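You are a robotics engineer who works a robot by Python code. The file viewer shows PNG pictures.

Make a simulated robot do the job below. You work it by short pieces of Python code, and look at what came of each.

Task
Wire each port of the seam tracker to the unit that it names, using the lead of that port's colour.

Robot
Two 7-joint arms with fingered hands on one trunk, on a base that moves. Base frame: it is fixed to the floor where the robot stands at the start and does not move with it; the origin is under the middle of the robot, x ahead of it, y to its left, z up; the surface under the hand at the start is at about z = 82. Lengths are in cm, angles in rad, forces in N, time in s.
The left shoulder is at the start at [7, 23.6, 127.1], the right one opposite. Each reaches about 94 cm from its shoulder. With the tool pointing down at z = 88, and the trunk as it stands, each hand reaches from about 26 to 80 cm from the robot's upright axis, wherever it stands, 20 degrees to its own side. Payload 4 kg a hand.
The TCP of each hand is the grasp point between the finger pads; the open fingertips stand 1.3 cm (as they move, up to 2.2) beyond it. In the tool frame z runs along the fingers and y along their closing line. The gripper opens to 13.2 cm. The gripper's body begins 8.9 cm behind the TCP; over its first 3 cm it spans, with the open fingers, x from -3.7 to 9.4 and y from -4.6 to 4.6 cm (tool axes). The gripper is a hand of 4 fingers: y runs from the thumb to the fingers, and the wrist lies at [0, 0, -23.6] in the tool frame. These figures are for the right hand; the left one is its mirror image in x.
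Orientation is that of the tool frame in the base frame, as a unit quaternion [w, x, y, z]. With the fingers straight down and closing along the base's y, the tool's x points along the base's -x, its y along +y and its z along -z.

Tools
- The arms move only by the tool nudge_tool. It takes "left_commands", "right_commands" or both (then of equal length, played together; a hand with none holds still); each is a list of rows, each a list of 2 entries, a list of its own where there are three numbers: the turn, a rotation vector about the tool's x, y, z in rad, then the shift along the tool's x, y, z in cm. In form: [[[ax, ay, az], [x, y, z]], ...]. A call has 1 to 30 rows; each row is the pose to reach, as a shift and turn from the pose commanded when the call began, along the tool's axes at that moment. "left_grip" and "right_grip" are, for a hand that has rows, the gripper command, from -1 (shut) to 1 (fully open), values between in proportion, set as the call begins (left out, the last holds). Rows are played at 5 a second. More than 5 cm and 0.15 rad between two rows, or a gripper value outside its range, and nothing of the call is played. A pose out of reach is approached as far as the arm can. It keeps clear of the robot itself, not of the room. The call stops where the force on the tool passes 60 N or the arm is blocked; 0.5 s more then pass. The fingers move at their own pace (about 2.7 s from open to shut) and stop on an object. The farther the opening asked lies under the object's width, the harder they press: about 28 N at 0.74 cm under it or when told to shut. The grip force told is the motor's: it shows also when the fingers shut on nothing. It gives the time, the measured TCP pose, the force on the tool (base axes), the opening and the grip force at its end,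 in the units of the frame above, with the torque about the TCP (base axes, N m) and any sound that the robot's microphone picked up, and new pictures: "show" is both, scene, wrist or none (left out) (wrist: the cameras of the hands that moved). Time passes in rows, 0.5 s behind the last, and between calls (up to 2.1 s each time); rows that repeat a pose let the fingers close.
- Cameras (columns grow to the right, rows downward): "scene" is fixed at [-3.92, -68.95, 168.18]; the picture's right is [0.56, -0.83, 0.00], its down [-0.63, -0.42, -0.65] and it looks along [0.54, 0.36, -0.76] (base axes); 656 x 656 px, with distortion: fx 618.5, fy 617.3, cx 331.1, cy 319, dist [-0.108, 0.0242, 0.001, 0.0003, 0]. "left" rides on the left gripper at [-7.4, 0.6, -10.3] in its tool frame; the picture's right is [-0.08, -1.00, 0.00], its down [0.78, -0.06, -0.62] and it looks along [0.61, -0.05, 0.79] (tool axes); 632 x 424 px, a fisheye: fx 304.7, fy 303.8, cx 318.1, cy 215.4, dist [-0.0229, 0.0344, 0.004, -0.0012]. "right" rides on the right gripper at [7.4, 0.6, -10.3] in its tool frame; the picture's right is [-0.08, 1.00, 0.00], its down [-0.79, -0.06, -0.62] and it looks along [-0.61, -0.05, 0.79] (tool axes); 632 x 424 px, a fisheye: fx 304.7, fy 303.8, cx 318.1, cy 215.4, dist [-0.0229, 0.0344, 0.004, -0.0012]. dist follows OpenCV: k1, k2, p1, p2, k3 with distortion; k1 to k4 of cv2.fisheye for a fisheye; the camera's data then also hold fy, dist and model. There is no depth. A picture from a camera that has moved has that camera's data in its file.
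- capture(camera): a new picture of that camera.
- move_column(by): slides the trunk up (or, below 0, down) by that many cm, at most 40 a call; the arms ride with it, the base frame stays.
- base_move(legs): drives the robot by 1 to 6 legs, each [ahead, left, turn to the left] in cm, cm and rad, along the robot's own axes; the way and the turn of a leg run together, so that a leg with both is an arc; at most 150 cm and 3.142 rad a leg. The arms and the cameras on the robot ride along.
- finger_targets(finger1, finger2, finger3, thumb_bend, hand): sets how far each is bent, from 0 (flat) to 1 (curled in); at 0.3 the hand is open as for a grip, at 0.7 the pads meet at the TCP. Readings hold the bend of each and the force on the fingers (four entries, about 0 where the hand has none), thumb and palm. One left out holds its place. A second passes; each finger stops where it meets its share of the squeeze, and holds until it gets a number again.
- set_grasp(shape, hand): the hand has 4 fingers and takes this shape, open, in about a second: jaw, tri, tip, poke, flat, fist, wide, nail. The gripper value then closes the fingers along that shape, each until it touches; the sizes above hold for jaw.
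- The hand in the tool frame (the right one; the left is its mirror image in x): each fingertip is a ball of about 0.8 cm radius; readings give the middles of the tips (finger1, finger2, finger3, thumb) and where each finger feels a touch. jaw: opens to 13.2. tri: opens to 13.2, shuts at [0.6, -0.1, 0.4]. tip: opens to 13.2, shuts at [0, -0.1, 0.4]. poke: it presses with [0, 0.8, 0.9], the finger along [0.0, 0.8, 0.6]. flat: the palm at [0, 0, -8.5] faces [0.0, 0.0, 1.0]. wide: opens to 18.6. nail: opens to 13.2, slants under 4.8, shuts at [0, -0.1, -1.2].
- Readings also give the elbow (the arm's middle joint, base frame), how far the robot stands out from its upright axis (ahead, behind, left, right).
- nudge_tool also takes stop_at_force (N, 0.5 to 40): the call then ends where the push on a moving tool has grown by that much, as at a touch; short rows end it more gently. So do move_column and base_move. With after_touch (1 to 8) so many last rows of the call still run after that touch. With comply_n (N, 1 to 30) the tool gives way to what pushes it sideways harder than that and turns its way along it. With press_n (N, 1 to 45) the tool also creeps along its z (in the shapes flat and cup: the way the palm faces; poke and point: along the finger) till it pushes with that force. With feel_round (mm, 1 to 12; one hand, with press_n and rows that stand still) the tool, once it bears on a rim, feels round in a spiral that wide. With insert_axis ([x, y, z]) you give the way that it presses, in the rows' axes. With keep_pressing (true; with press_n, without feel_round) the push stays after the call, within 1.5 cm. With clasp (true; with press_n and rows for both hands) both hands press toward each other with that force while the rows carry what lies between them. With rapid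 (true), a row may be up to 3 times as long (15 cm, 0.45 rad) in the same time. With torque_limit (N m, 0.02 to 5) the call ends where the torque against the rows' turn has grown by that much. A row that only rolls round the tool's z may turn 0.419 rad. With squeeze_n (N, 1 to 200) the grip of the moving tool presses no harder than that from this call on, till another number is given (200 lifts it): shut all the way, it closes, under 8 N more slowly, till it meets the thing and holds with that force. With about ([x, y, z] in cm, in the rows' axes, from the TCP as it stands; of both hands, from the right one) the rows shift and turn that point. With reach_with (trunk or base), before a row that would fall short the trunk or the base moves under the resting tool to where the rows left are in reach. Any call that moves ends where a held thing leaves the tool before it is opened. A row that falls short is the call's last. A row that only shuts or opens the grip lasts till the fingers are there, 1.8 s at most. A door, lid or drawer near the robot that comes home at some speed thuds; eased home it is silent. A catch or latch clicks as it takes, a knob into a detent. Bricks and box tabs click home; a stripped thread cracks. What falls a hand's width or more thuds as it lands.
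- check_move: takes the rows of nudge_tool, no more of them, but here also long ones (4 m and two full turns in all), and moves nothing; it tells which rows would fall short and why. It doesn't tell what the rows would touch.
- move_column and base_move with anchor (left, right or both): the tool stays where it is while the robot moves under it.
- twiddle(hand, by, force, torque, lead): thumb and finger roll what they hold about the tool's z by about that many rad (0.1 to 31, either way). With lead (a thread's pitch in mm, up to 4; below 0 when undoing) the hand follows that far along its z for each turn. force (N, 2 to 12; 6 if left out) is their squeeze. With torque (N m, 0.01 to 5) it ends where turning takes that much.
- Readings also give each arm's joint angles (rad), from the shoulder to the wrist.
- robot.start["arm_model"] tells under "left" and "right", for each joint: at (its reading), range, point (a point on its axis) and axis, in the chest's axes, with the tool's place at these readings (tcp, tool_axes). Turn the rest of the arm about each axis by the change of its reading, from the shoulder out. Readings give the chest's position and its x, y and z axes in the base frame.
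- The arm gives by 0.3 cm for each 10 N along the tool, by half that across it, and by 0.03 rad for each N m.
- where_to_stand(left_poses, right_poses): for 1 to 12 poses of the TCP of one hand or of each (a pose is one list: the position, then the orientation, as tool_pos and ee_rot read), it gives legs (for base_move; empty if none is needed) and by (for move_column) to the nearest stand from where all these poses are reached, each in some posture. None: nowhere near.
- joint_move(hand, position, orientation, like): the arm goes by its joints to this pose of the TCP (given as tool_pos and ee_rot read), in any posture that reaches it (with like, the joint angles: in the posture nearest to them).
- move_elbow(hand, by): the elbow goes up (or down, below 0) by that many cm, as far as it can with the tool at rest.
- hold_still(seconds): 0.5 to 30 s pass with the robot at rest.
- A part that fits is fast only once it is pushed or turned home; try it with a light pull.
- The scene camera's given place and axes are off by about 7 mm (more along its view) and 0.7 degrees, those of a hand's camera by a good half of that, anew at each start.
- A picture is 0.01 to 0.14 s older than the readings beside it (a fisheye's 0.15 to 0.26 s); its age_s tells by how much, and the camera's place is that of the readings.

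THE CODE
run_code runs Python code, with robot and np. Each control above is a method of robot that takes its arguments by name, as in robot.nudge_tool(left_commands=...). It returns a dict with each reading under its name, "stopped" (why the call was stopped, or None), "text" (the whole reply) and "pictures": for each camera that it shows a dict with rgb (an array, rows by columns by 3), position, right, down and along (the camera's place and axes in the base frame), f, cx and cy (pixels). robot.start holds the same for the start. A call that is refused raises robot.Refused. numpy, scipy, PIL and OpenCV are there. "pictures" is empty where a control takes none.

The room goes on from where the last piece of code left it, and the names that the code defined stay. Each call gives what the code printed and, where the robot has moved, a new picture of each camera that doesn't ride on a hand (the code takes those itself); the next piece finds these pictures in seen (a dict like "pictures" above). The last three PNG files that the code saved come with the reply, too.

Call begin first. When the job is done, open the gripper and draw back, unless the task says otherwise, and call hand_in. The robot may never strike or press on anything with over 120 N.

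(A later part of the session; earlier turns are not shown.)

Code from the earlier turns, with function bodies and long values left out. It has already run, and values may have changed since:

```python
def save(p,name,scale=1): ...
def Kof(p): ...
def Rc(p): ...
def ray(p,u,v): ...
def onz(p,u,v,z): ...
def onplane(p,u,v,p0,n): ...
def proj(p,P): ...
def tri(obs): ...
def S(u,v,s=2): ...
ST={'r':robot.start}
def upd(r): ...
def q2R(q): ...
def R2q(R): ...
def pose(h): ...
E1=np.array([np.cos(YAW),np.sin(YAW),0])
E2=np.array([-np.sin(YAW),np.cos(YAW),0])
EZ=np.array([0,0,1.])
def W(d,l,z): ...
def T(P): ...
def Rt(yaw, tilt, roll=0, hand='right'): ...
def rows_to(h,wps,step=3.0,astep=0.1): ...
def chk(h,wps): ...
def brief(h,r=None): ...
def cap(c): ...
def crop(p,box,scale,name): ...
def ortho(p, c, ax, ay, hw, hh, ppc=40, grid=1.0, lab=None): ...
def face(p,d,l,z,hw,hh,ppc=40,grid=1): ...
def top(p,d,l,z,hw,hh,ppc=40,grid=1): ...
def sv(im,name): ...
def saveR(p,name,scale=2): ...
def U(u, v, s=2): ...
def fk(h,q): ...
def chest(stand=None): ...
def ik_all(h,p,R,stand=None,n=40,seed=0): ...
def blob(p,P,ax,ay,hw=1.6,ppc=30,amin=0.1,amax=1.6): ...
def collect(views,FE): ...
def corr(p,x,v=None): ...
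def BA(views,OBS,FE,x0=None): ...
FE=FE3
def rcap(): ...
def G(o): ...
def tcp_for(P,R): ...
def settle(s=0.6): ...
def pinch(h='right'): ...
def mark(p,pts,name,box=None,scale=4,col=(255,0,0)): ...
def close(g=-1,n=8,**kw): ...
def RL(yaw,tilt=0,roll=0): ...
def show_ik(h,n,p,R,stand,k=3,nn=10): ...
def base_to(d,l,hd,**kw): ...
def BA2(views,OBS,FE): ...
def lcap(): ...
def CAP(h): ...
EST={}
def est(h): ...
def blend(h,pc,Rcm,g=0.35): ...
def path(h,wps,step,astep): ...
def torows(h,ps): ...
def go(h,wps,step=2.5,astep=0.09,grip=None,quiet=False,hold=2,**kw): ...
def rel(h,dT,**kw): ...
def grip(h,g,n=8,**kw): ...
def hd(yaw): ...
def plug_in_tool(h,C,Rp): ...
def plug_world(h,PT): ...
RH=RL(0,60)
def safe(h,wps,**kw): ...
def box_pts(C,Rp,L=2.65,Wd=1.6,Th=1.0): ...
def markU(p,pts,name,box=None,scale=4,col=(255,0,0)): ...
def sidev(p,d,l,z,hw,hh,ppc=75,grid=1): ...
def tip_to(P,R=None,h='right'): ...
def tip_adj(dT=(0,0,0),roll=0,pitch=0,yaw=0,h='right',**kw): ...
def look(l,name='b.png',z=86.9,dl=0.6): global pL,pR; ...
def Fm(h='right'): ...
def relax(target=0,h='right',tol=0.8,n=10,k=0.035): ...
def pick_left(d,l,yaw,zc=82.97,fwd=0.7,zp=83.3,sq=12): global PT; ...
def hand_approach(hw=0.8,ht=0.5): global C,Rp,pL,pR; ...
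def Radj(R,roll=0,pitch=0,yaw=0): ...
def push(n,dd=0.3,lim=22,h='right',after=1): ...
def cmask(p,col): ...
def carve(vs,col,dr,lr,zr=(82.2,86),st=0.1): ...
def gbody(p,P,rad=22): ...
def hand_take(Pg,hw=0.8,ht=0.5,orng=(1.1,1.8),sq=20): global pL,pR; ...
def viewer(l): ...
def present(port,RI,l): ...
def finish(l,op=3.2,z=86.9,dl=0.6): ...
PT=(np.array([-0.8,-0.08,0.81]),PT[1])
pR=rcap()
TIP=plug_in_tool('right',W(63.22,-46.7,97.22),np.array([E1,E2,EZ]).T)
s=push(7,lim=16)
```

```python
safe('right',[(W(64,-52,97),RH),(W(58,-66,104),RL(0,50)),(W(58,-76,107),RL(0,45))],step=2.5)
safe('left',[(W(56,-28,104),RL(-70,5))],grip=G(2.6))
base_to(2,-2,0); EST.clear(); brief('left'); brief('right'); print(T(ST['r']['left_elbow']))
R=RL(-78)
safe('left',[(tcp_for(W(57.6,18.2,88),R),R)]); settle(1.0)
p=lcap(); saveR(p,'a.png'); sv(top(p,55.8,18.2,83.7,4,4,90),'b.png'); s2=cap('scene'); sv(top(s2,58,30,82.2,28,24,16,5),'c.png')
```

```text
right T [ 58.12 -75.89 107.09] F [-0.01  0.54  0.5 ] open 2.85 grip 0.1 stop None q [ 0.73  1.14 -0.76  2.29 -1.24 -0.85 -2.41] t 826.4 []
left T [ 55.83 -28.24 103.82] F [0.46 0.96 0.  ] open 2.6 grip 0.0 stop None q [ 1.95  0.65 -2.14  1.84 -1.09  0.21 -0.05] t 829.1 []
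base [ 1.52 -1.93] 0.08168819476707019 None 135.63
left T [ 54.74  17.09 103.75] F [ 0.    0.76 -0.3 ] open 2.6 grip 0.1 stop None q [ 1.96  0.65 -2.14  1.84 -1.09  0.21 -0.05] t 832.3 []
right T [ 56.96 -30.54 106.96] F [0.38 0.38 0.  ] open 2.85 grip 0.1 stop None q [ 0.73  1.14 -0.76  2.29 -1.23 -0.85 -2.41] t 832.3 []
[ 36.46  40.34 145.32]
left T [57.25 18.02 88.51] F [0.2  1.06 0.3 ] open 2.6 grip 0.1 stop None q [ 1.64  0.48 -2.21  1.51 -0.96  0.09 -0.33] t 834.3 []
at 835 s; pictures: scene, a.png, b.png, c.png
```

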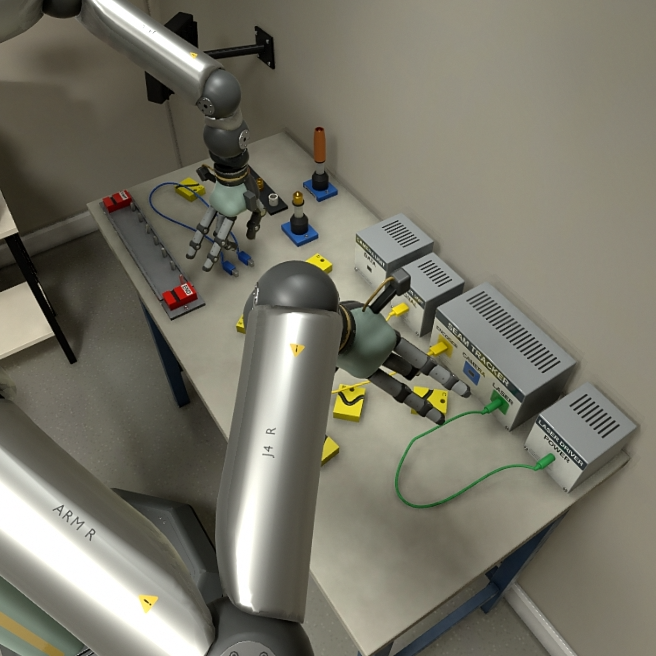

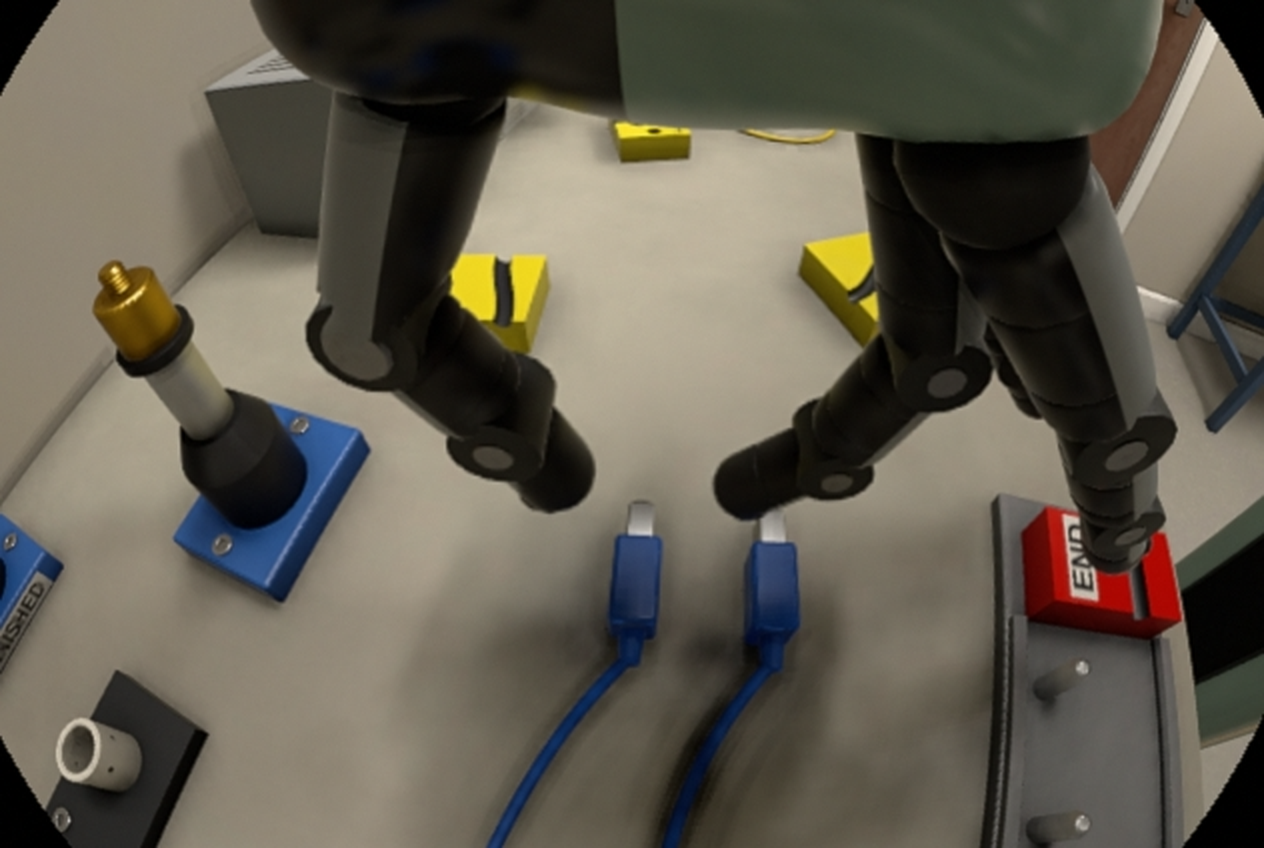

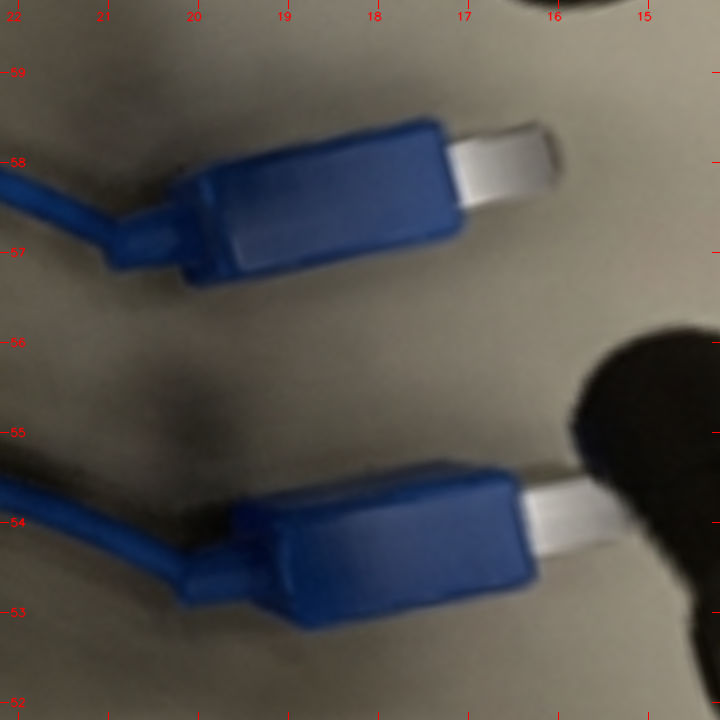

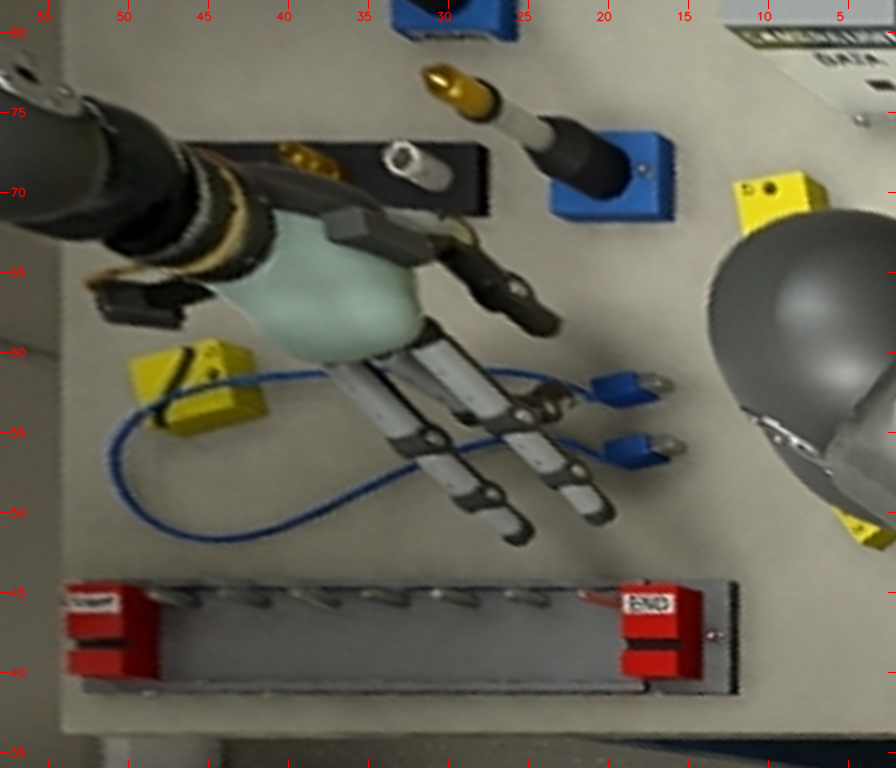

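```python
p=lcap(); 
sv(top(p,56,18,83.7,5,5,70),'a.png'); save(p,'b.png',1.5); save(cap('scene'),'c.png',1.5)
print(T(pinch('left'))); brief('left'); brief('right')
```

```text
[57.39 17.99 88.06]
left T [57.27 18.02 88.52] F [-0.39  0.92 -0.2 ] open 2.6 grip 0.2 stop None q [ 1.64  0.48 -2.21  1.51 -0.96  0.09 -0.32] t 835.3 []
right T [ 57.   -30.62 106.95] F [0.06 0.89 0.6 ] open 2.85 grip 0.1 stop None q [ 0.74  1.13 -0.76  2.29 -1.24 -0.85 -2.4 ] t 835.3 []
at 835 s; pictures: a.png, b.png, c.png
```

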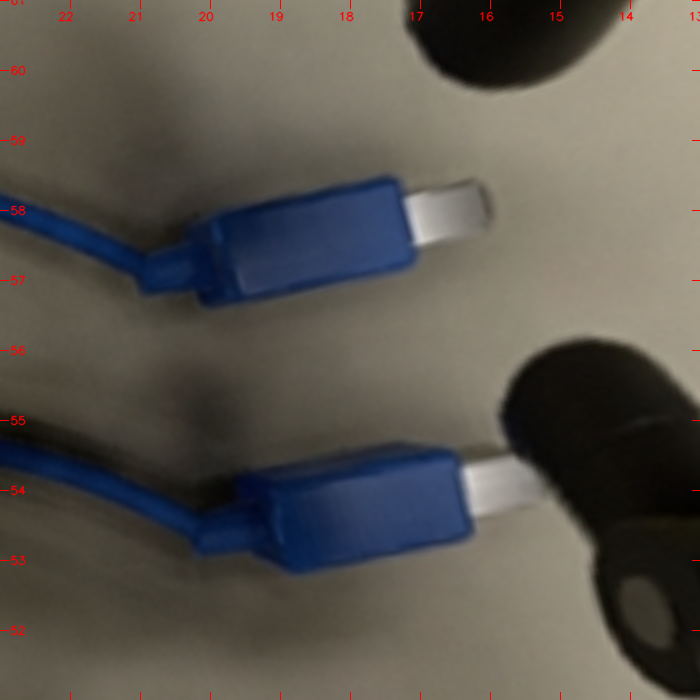

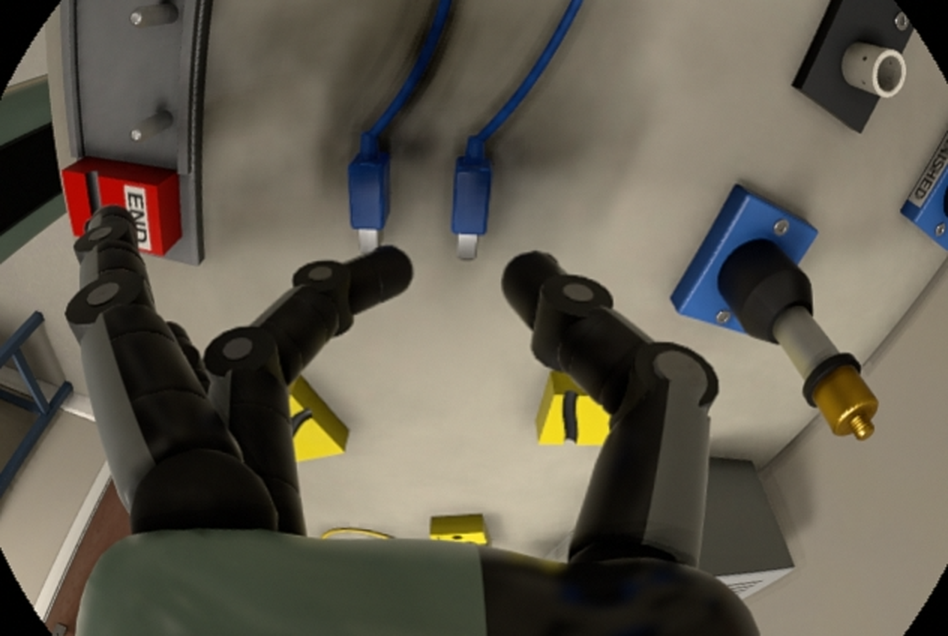

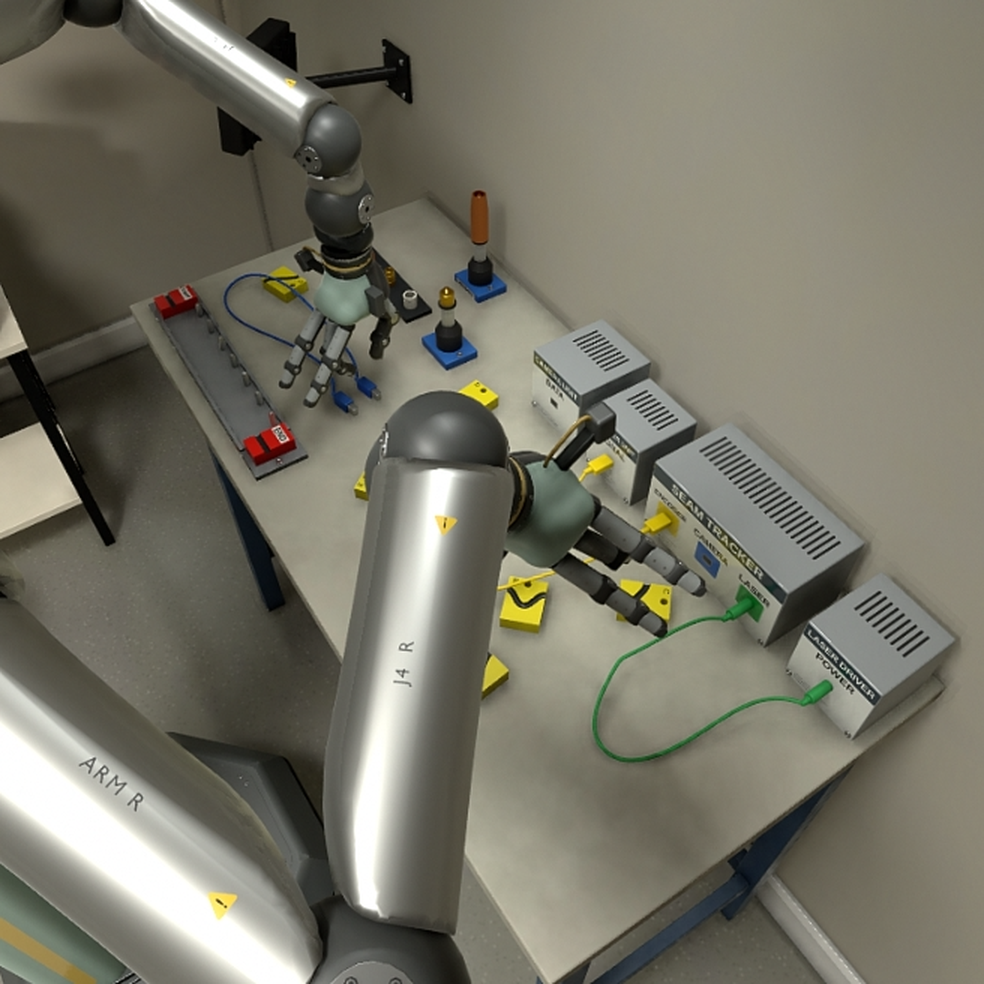

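```python
pick_left(57.59,18.45,-78)
```

```text
left T [57.74 17.7  83.75] F [ 0.41  0.83 -0.3 ] open 2.6 grip 0.1 stop None q [ 1.53  0.42 -2.23  1.39 -0.9   0.08 -0.36] t 838.0 []
[57.85 17.67 83.28] [57.74 17.77 83.3 ]
left T [57.74 17.7  83.76] F [-0.73  0.45  0.5 ] open 1.1 grip 12.2 stop None q [ 1.53  0.42 -2.23  1.39 -0.9   0.08 -0.36] t 840.6 []
[[-2.27, 8.23, 0.16], [0.0, 1.14, 0.54], [2.3, 7.79, 0.35], [0.02, -1.41, 0.29]] [0.0, 11.1, 0.0, 0.0, 11.2, 0.0] [None, [-0.04, 0.68, 0.49], None, [0.01, -0.7, 0.32]]
[-0.72 -0.07  0.77]
at 841 s; pictures: scene, a.png
```

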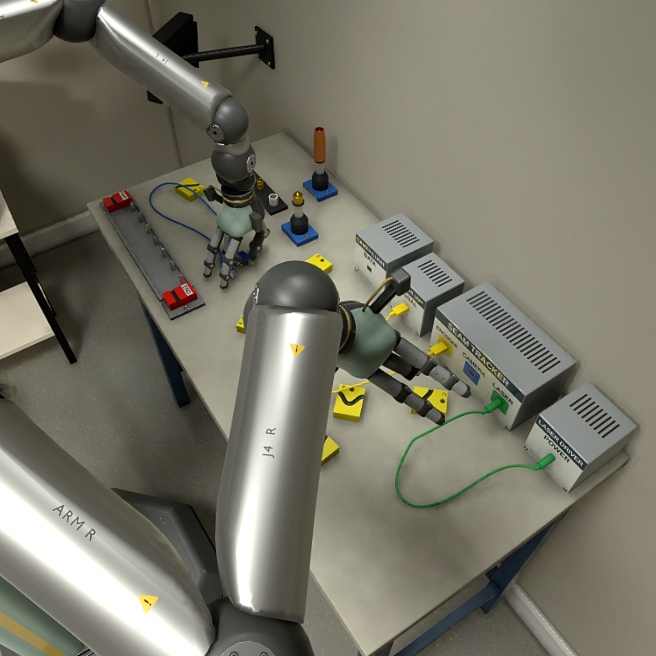

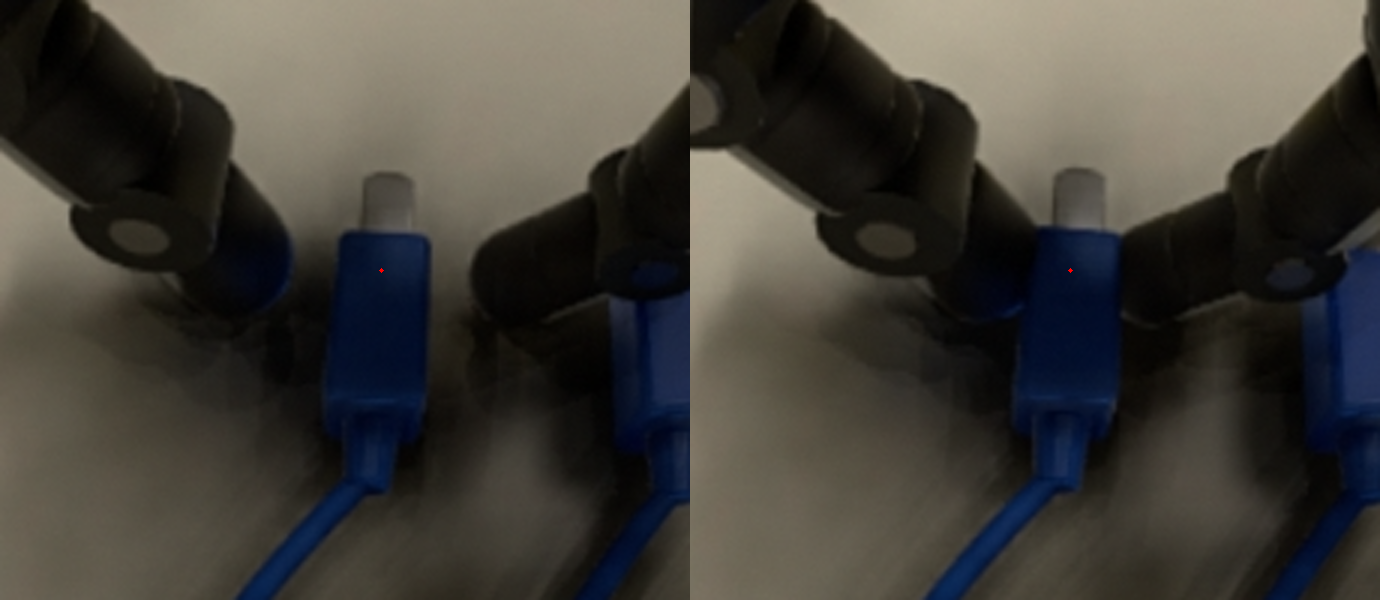

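```python
rel('left',(0,0,3),step=0.6,stop_at_force=5)
rel('left',(-1,0,16),step=1.2,stop_at_force=5); settle()
print(ST['r']['left_finger forces'],ST['r']['left_touch'])
save(lcap(),'a.png',1.5); s=cap('scene'); sv(crop(s,(70,120,370,360),4),'b.png') if False else None
import PIL.Image as I
I.fromarray(s['rgb'][120:360,70:370]).resize((1200,960),I.BICUBIC).save('b.png')
```

```text
left T [57.92 17.72 86.72] F [ 0.63 -0.71  0.2 ] open 1.1 grip 12.3 stop None q [ 1.59  0.45 -2.2   1.45 -0.95  0.09 -0.34] t 842.4 []
left T [ 56.74  17.75 102.9 ] F [-0.16 -1.15  0.5 ] open 0.91 grip 11.8 stop None q [ 1.9   0.56 -2.1   1.7  -1.18  0.22 -0.26] t 849.5 []
[0.0, 11.0, 0.1, 0.0, 11.2, 0.0] [None, [0.08, 0.66, 0.55], None, [-0.05, -0.69, 0.33]]
at 850 s; pictures: scene, a.png, b.png
```

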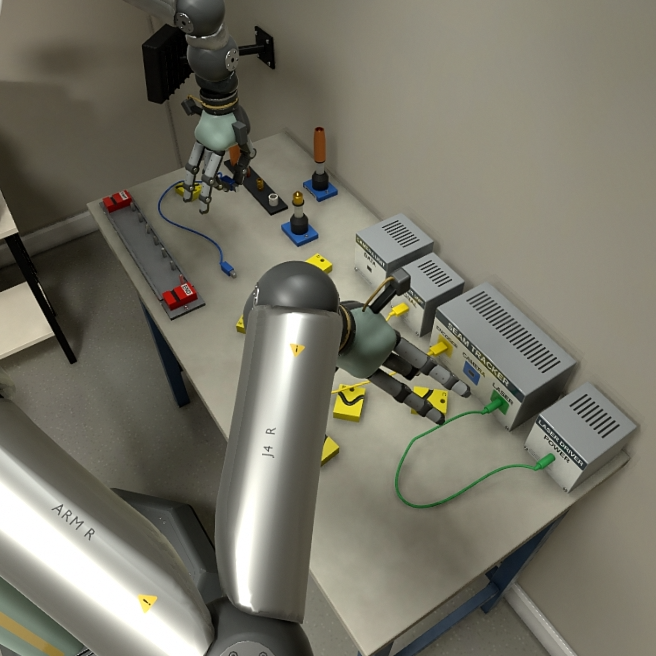

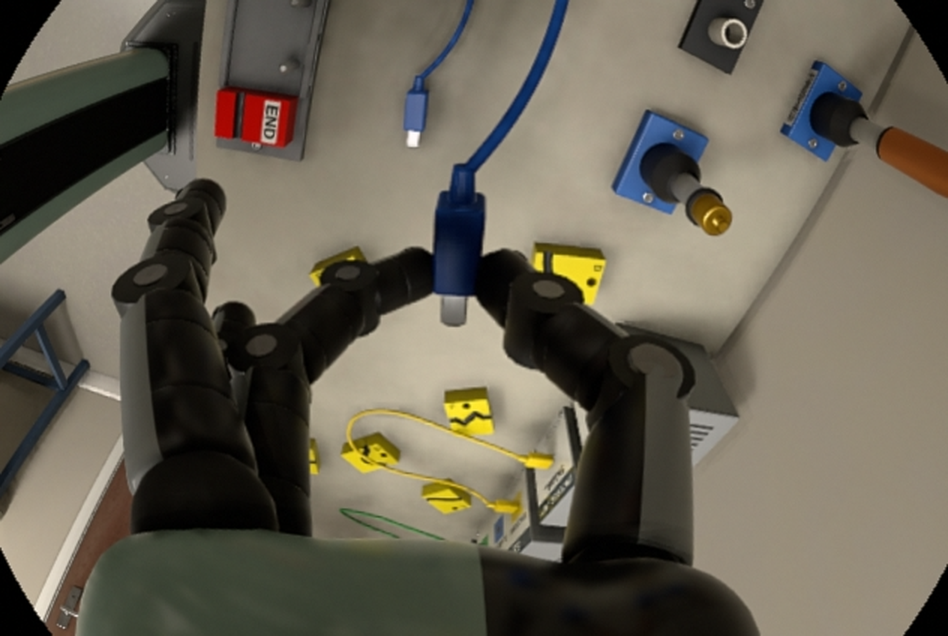

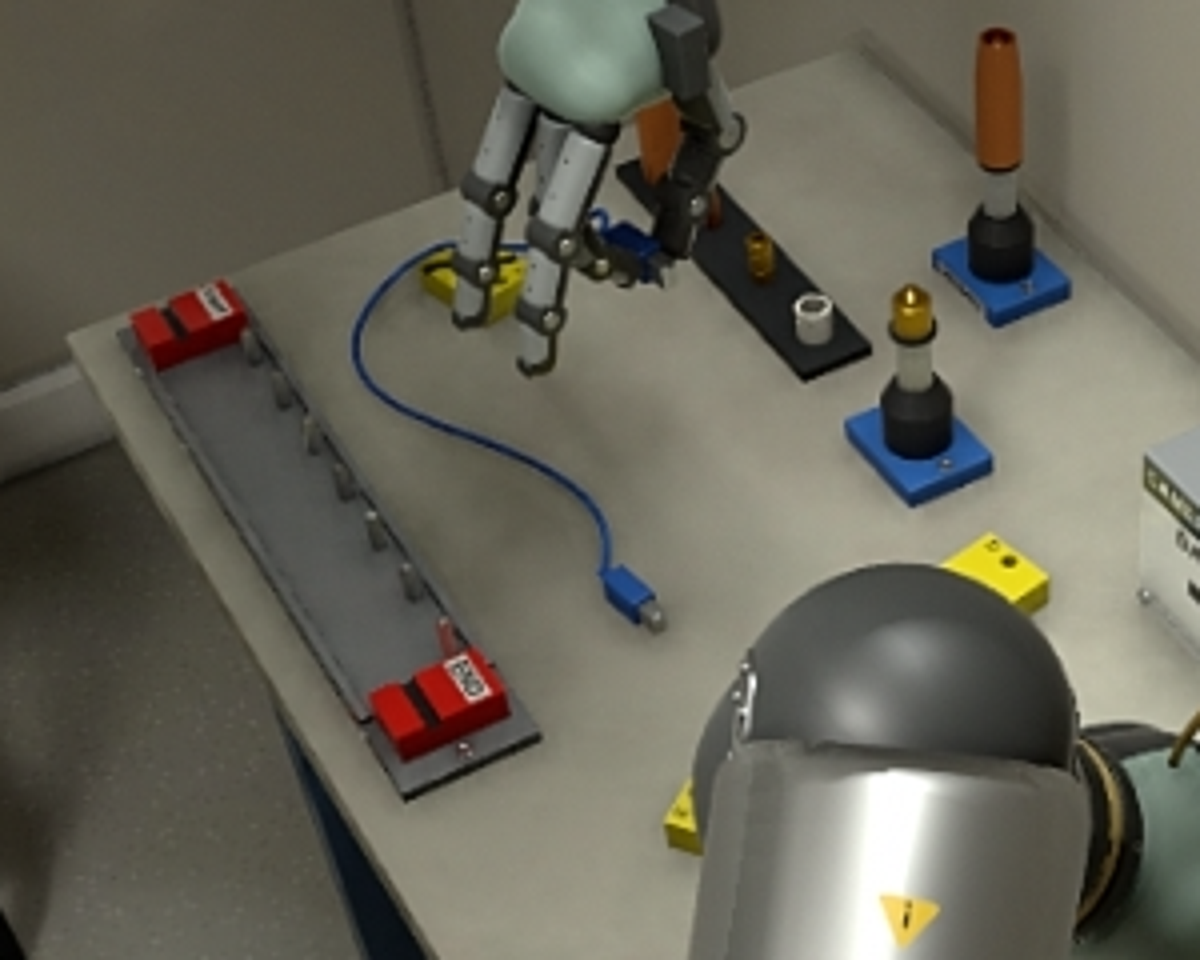

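```python
H=W(59,-5,97.5); R2=RL(0,0,-90)
print(chk('left',[(W(57,9,103),RL(-35,0,-25)),(H-R2@PT[0],R2)]))
Pg=H-E1*0.7
print(chk('right',[(W(57,-28,104),RL(0,52)),(W(52,-18,102.5),RH),(tcp_for(Pg-RH[:,2]*5,RH),RH),(tcp_for(Pg,RH),RH),(tcp_for(FE['data']-E1*9+EZ*4,RH),RH),(tcp_for(FE['data']-E1*2,RH),RH)]))
for P in [tcp_for(Pg,RH),tcp_for(FE['data']-E1*2,RH)]:
    for o in ik_all('right',P,RH,n=15)[:4]: print(o)
    print()
print(T(ST['r']['right_elbow']), T(ST['r']['left_elbow']))
```

```text
every row is in reach
left fingertips at the last pose, as now bent (base frame): [[51.1, -26.7, 105.3], [53.2, -27.7, 98.6], [55.4, -28.5, 105.2], [53.2, -27.6, 96.0]]
every row is in reach
right fingertips at the last pose, as now bent (base frame): [[62.5, -38.3, 89.6], [65.9, -31.1, 86.7], [60.5, -37.4, 85.5], [67.6, -26.8, 86.8]]
(np.float64(0.5041613645537135), array([ 1.18,  0.4 , -1.78,  1.95, -0.89, -1.5 , -2.06]), array([ 39.24, -36.2 , 122.36]))
(np.float64(0.40859296115270105), array([ 0.03,  0.01, -0.84,  1.93,  1.06, -0.77,  1.22]), array([ 11.95, -23.73, 100.83]))
(np.float64(0.3377598570222191), array([ 1.22,  0.35, -2.2 ,  1.93,  1.07, -1.5 ,  2.66]), array([ 39.62, -35.08, 122.38]))

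(np.float64(0.41892027098681783), array([ 1.24,  0.07, -2.15,  1.19, -0.24, -1.02, -2.36]), array([ 41.12, -25.25, 122.52]))
(np.float64(0.4151355934916474), array([ 0.48,  0.01, -1.01,  1.14,  0.63, -0.69,  2.07]), array([ 26.2 , -23.33, 105.4 ]))

[ 21.76 -56.41 124.62] [ 38.05  37.73 143.85]
at 850 s; pictures: scene
```

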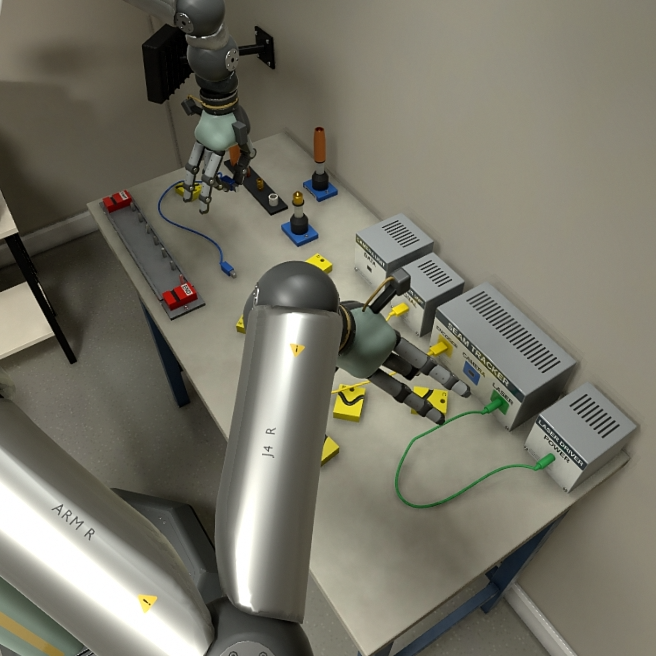

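```python
safe('left',[(W(57,9,103),RL(-35,0,-25)),(H-R2@PT[0],R2)],step=1.2,astep=0.07,stop_at_force=6); settle()
print(ST['r']['left_finger forces'],ST['r']['left_touch'])
save(lcap(),'a.png',1.5); save(rcap(),'b.png',1.5)
```

```text
left T [59.64 -4.22 97.38] F [ 0.25 -0.33  0.4 ] open 0.96 grip 12.1 stop None q [ 0.82  0.49 -1.24  1.06 -0.52  0.96  0.54] t 860.8 []
[0.1, 12.1, 0.0, 0.0, 12.2, 0.0] [None, [-0.02, 0.73, 0.51], None, [0.0, -0.69, 0.43]]
at 861 s; pictures: scene, a.png, b.png
```

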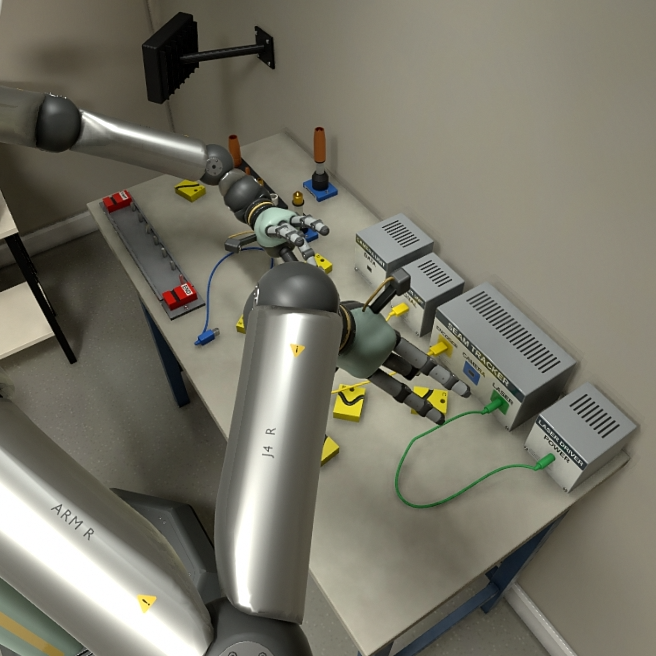

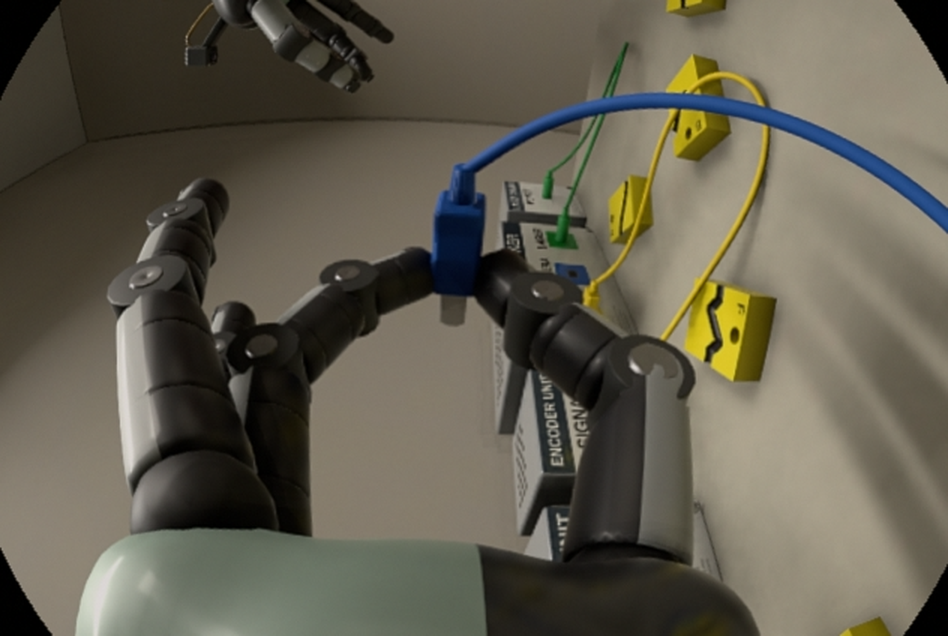

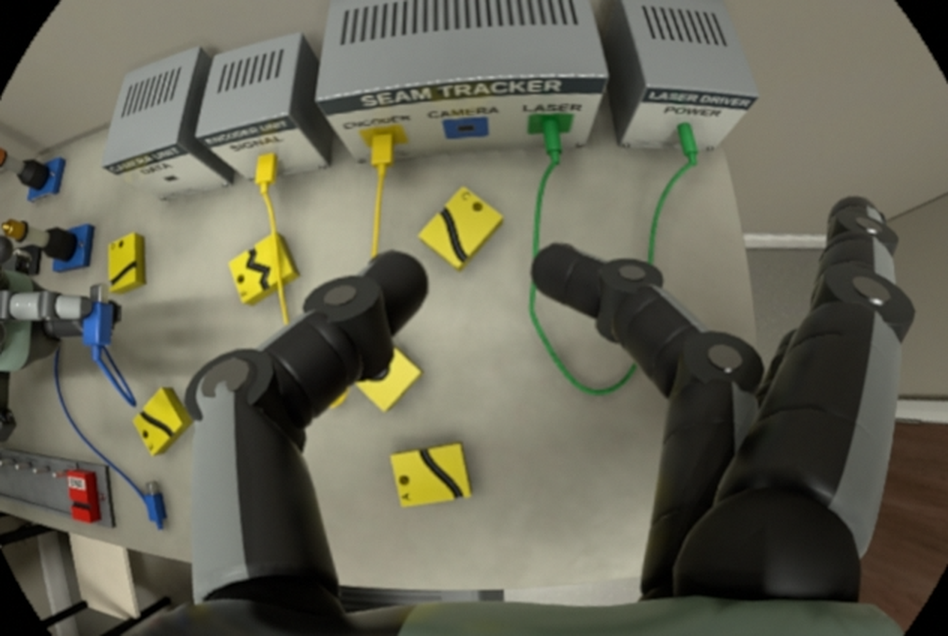

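```python
s=cap('scene'); I.fromarray(s['rgb'][160:400,100:400]).resize((1200,960),I.BICUBIC).save('a.png')
p=rcap(); sv(top(p,52,5,83,22,22,20,5),'b.png')
sv(top(s,52,10,83,22,22,20,5),'c.png')
```

```text
at 861 s; pictures: a.png, b.png, c.png
```

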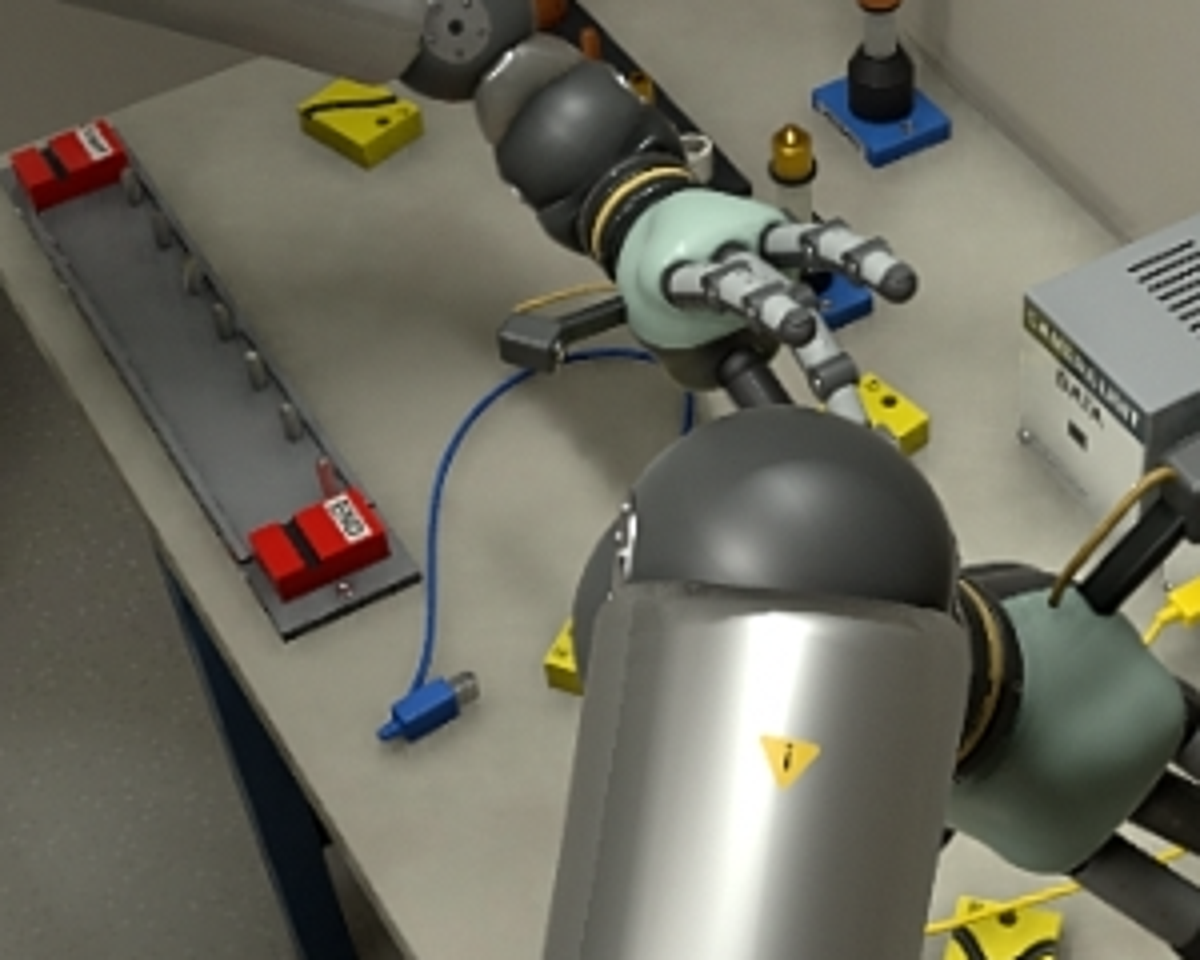

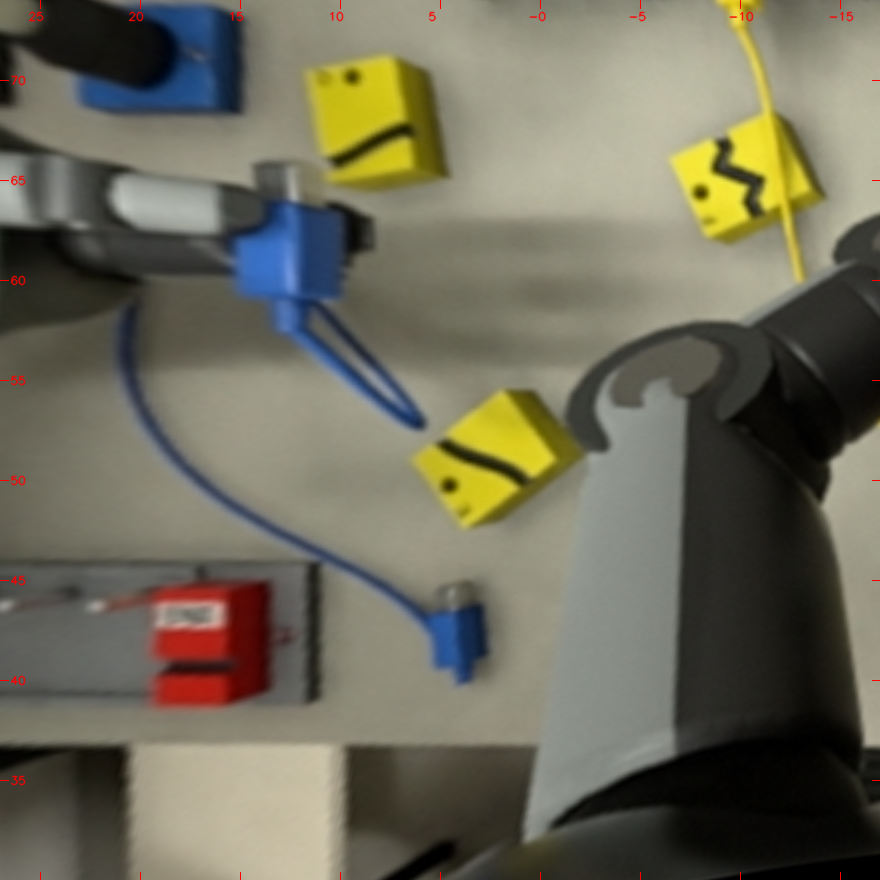

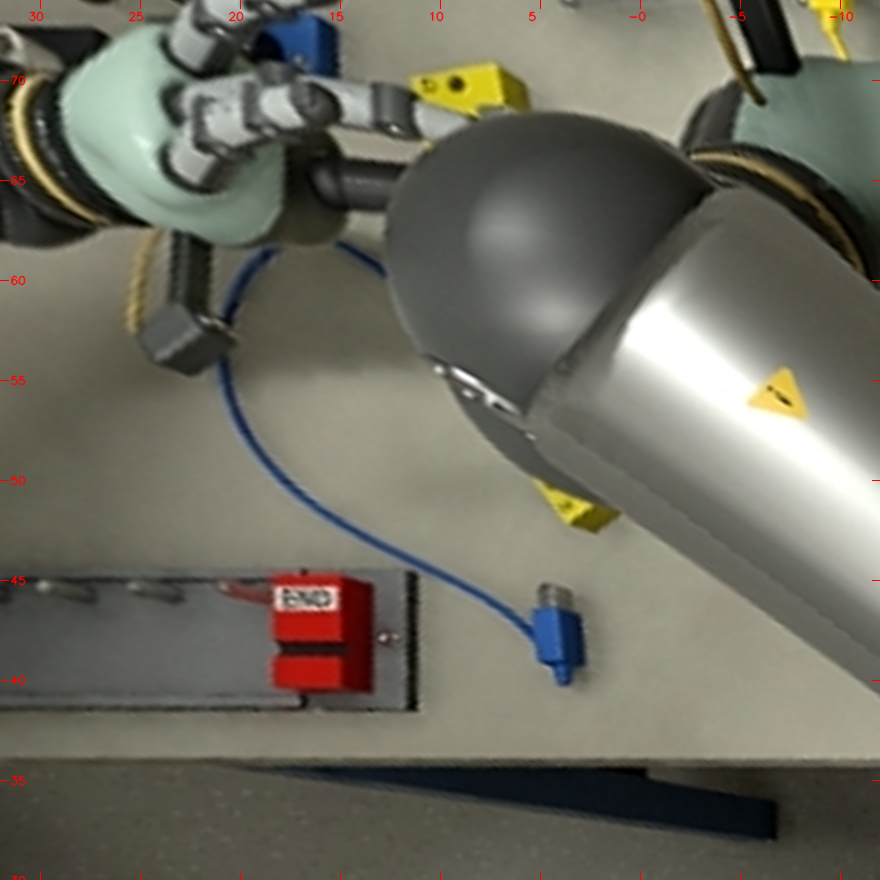

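```python
safe('right',[(W(56,-27,104.5),RL(0,52))],step=2,stop_at_force=6)
hand_approach(hw=0.8,ht=0.62)
```

```text
right T [ 56.13 -27.13 104.44] F [ 0.47 -0.34  0.4 ] open 2.85 grip 0.0 stop None q [ 0.55  1.14 -0.85  2.34 -0.71 -1.1  -2.78] t 863.7 []
C [58.97 -5.   97.43]
right T [ 53.7   -4.96 100.  ] F [-0.98  0.02 -0.2 ] open 2.99 grip 0.2 stop None q [ 1.2   0.47 -1.93  2.13 -0.2  -1.64 -2.62] t 874.4 []
at 875 s; pictures: scene, a.png, b.png
```

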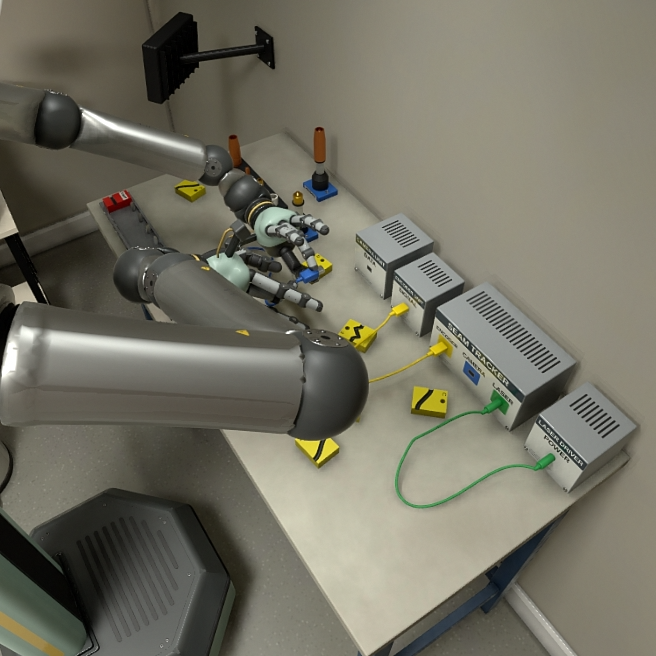

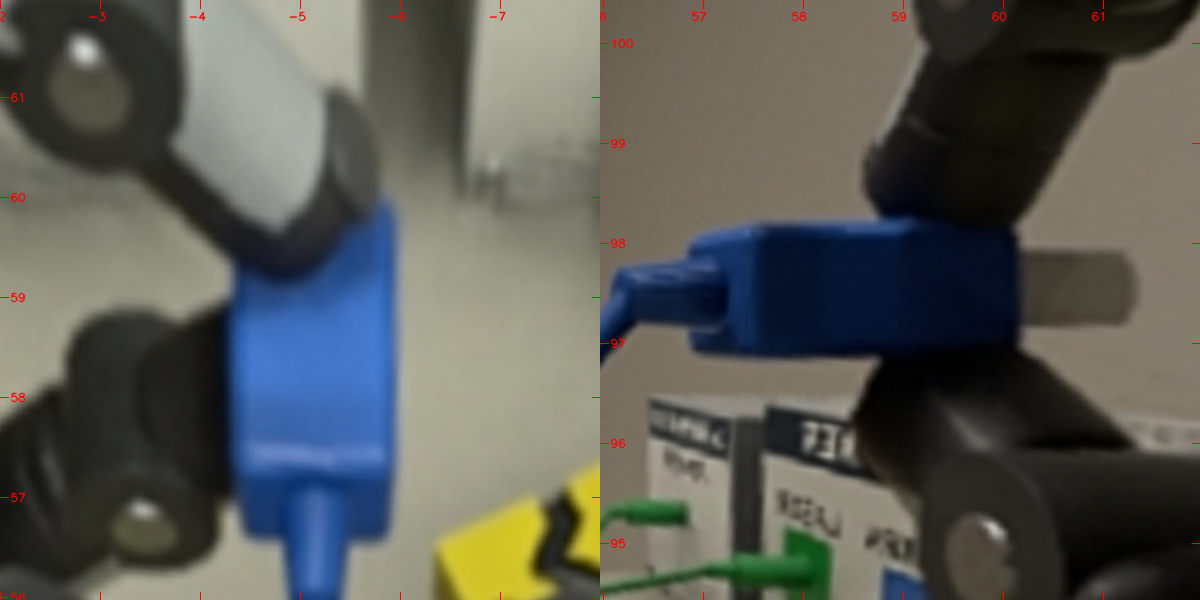

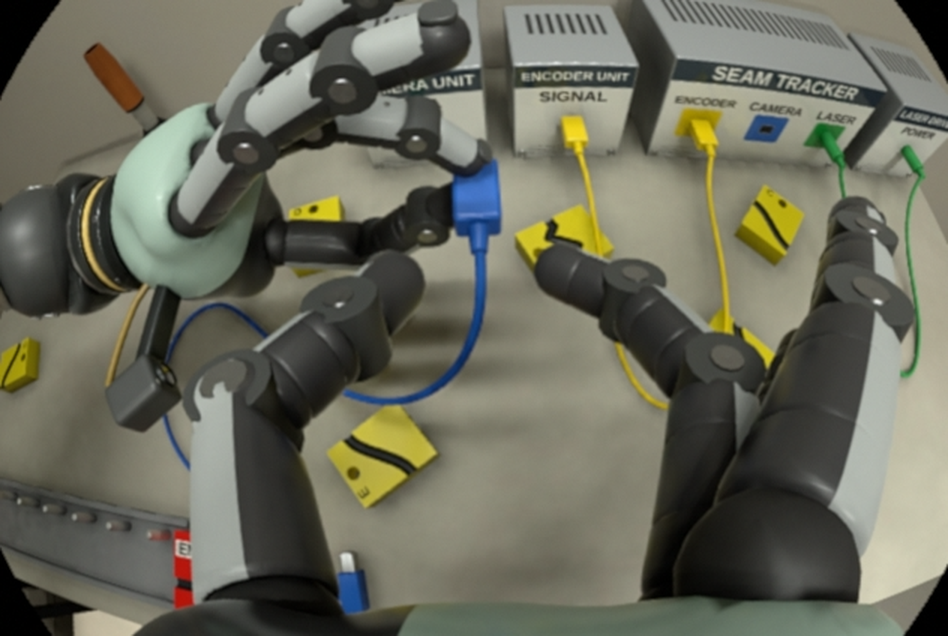

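```python
hand_take(W(58.2,-5.13,97.55),0.8,0.62,orng=(1.1,1.8))
```

```text
right T [57.82 -5.03 97.95] F [ 0.43 -0.25 -0.3 ] open 2.99 grip 0.1 stop None q [ 1.23  0.45 -1.94  1.99 -0.25 -1.51 -2.56] t 878.4 []
[58.17 -4.96 97.71] [0.2, 0.0, 0.0, 0.0, 0.0, 0.0] [0.0, 12.0, 0.1, 0.0, 12.3, 0.0]
right T [57.85 -5.02 97.93] F [1.63 1.02 0.1 ] open 1.4 grip 19.9 stop None q [ 1.23  0.45 -1.94  1.99 -0.25 -1.51 -2.56] t 882.0 []
[[2.29, 7.79, 0.43], [-0.01, 1.31, 0.48], [-2.31, 7.93, 0.33], [-0.04, -1.48, 0.28]] [0.1, 17.5, 0.0, 0.0, 17.9, 0.0] [None, [-0.03, 0.79, 0.43], None, [0.04, -0.88, 0.26]]
[0.0, 12.5, 0.0, 0.0, 12.0, 0.0] [-0.87 -0.26  0.6 ]
left T [59.63 -4.15 97.33] F [0.91 0.17 0.4 ] open 3.74 grip 0.0 stop None q [ 0.83  0.49 -1.28  1.06 -0.47  0.97  0.57] t 885.0 []
[[-2.28, 10.31, -1.25], [0.0, 2.68, 0.49], [2.3, 10.19, -1.23], [0.0, -2.86, 0.33]] [0.0, 0.0, 0.0, 0.0, 0.0, 0.0] None
left T [61.25  0.26 97.62] F [ 0.12 -0.28 -0.5 ] open 3.74 grip 0.0 stop None q [ 0.88  0.52 -1.31  0.96 -0.5   1.09  0.56] t 888.2 []
[0.0, 17.8, 0.1, 0.1, 17.8, 0.0] [None, [0.03, 0.78, 0.37], None, [-0.01, -0.89, 0.22]]
at 890 s; pictures: scene, a.png, b.png
```

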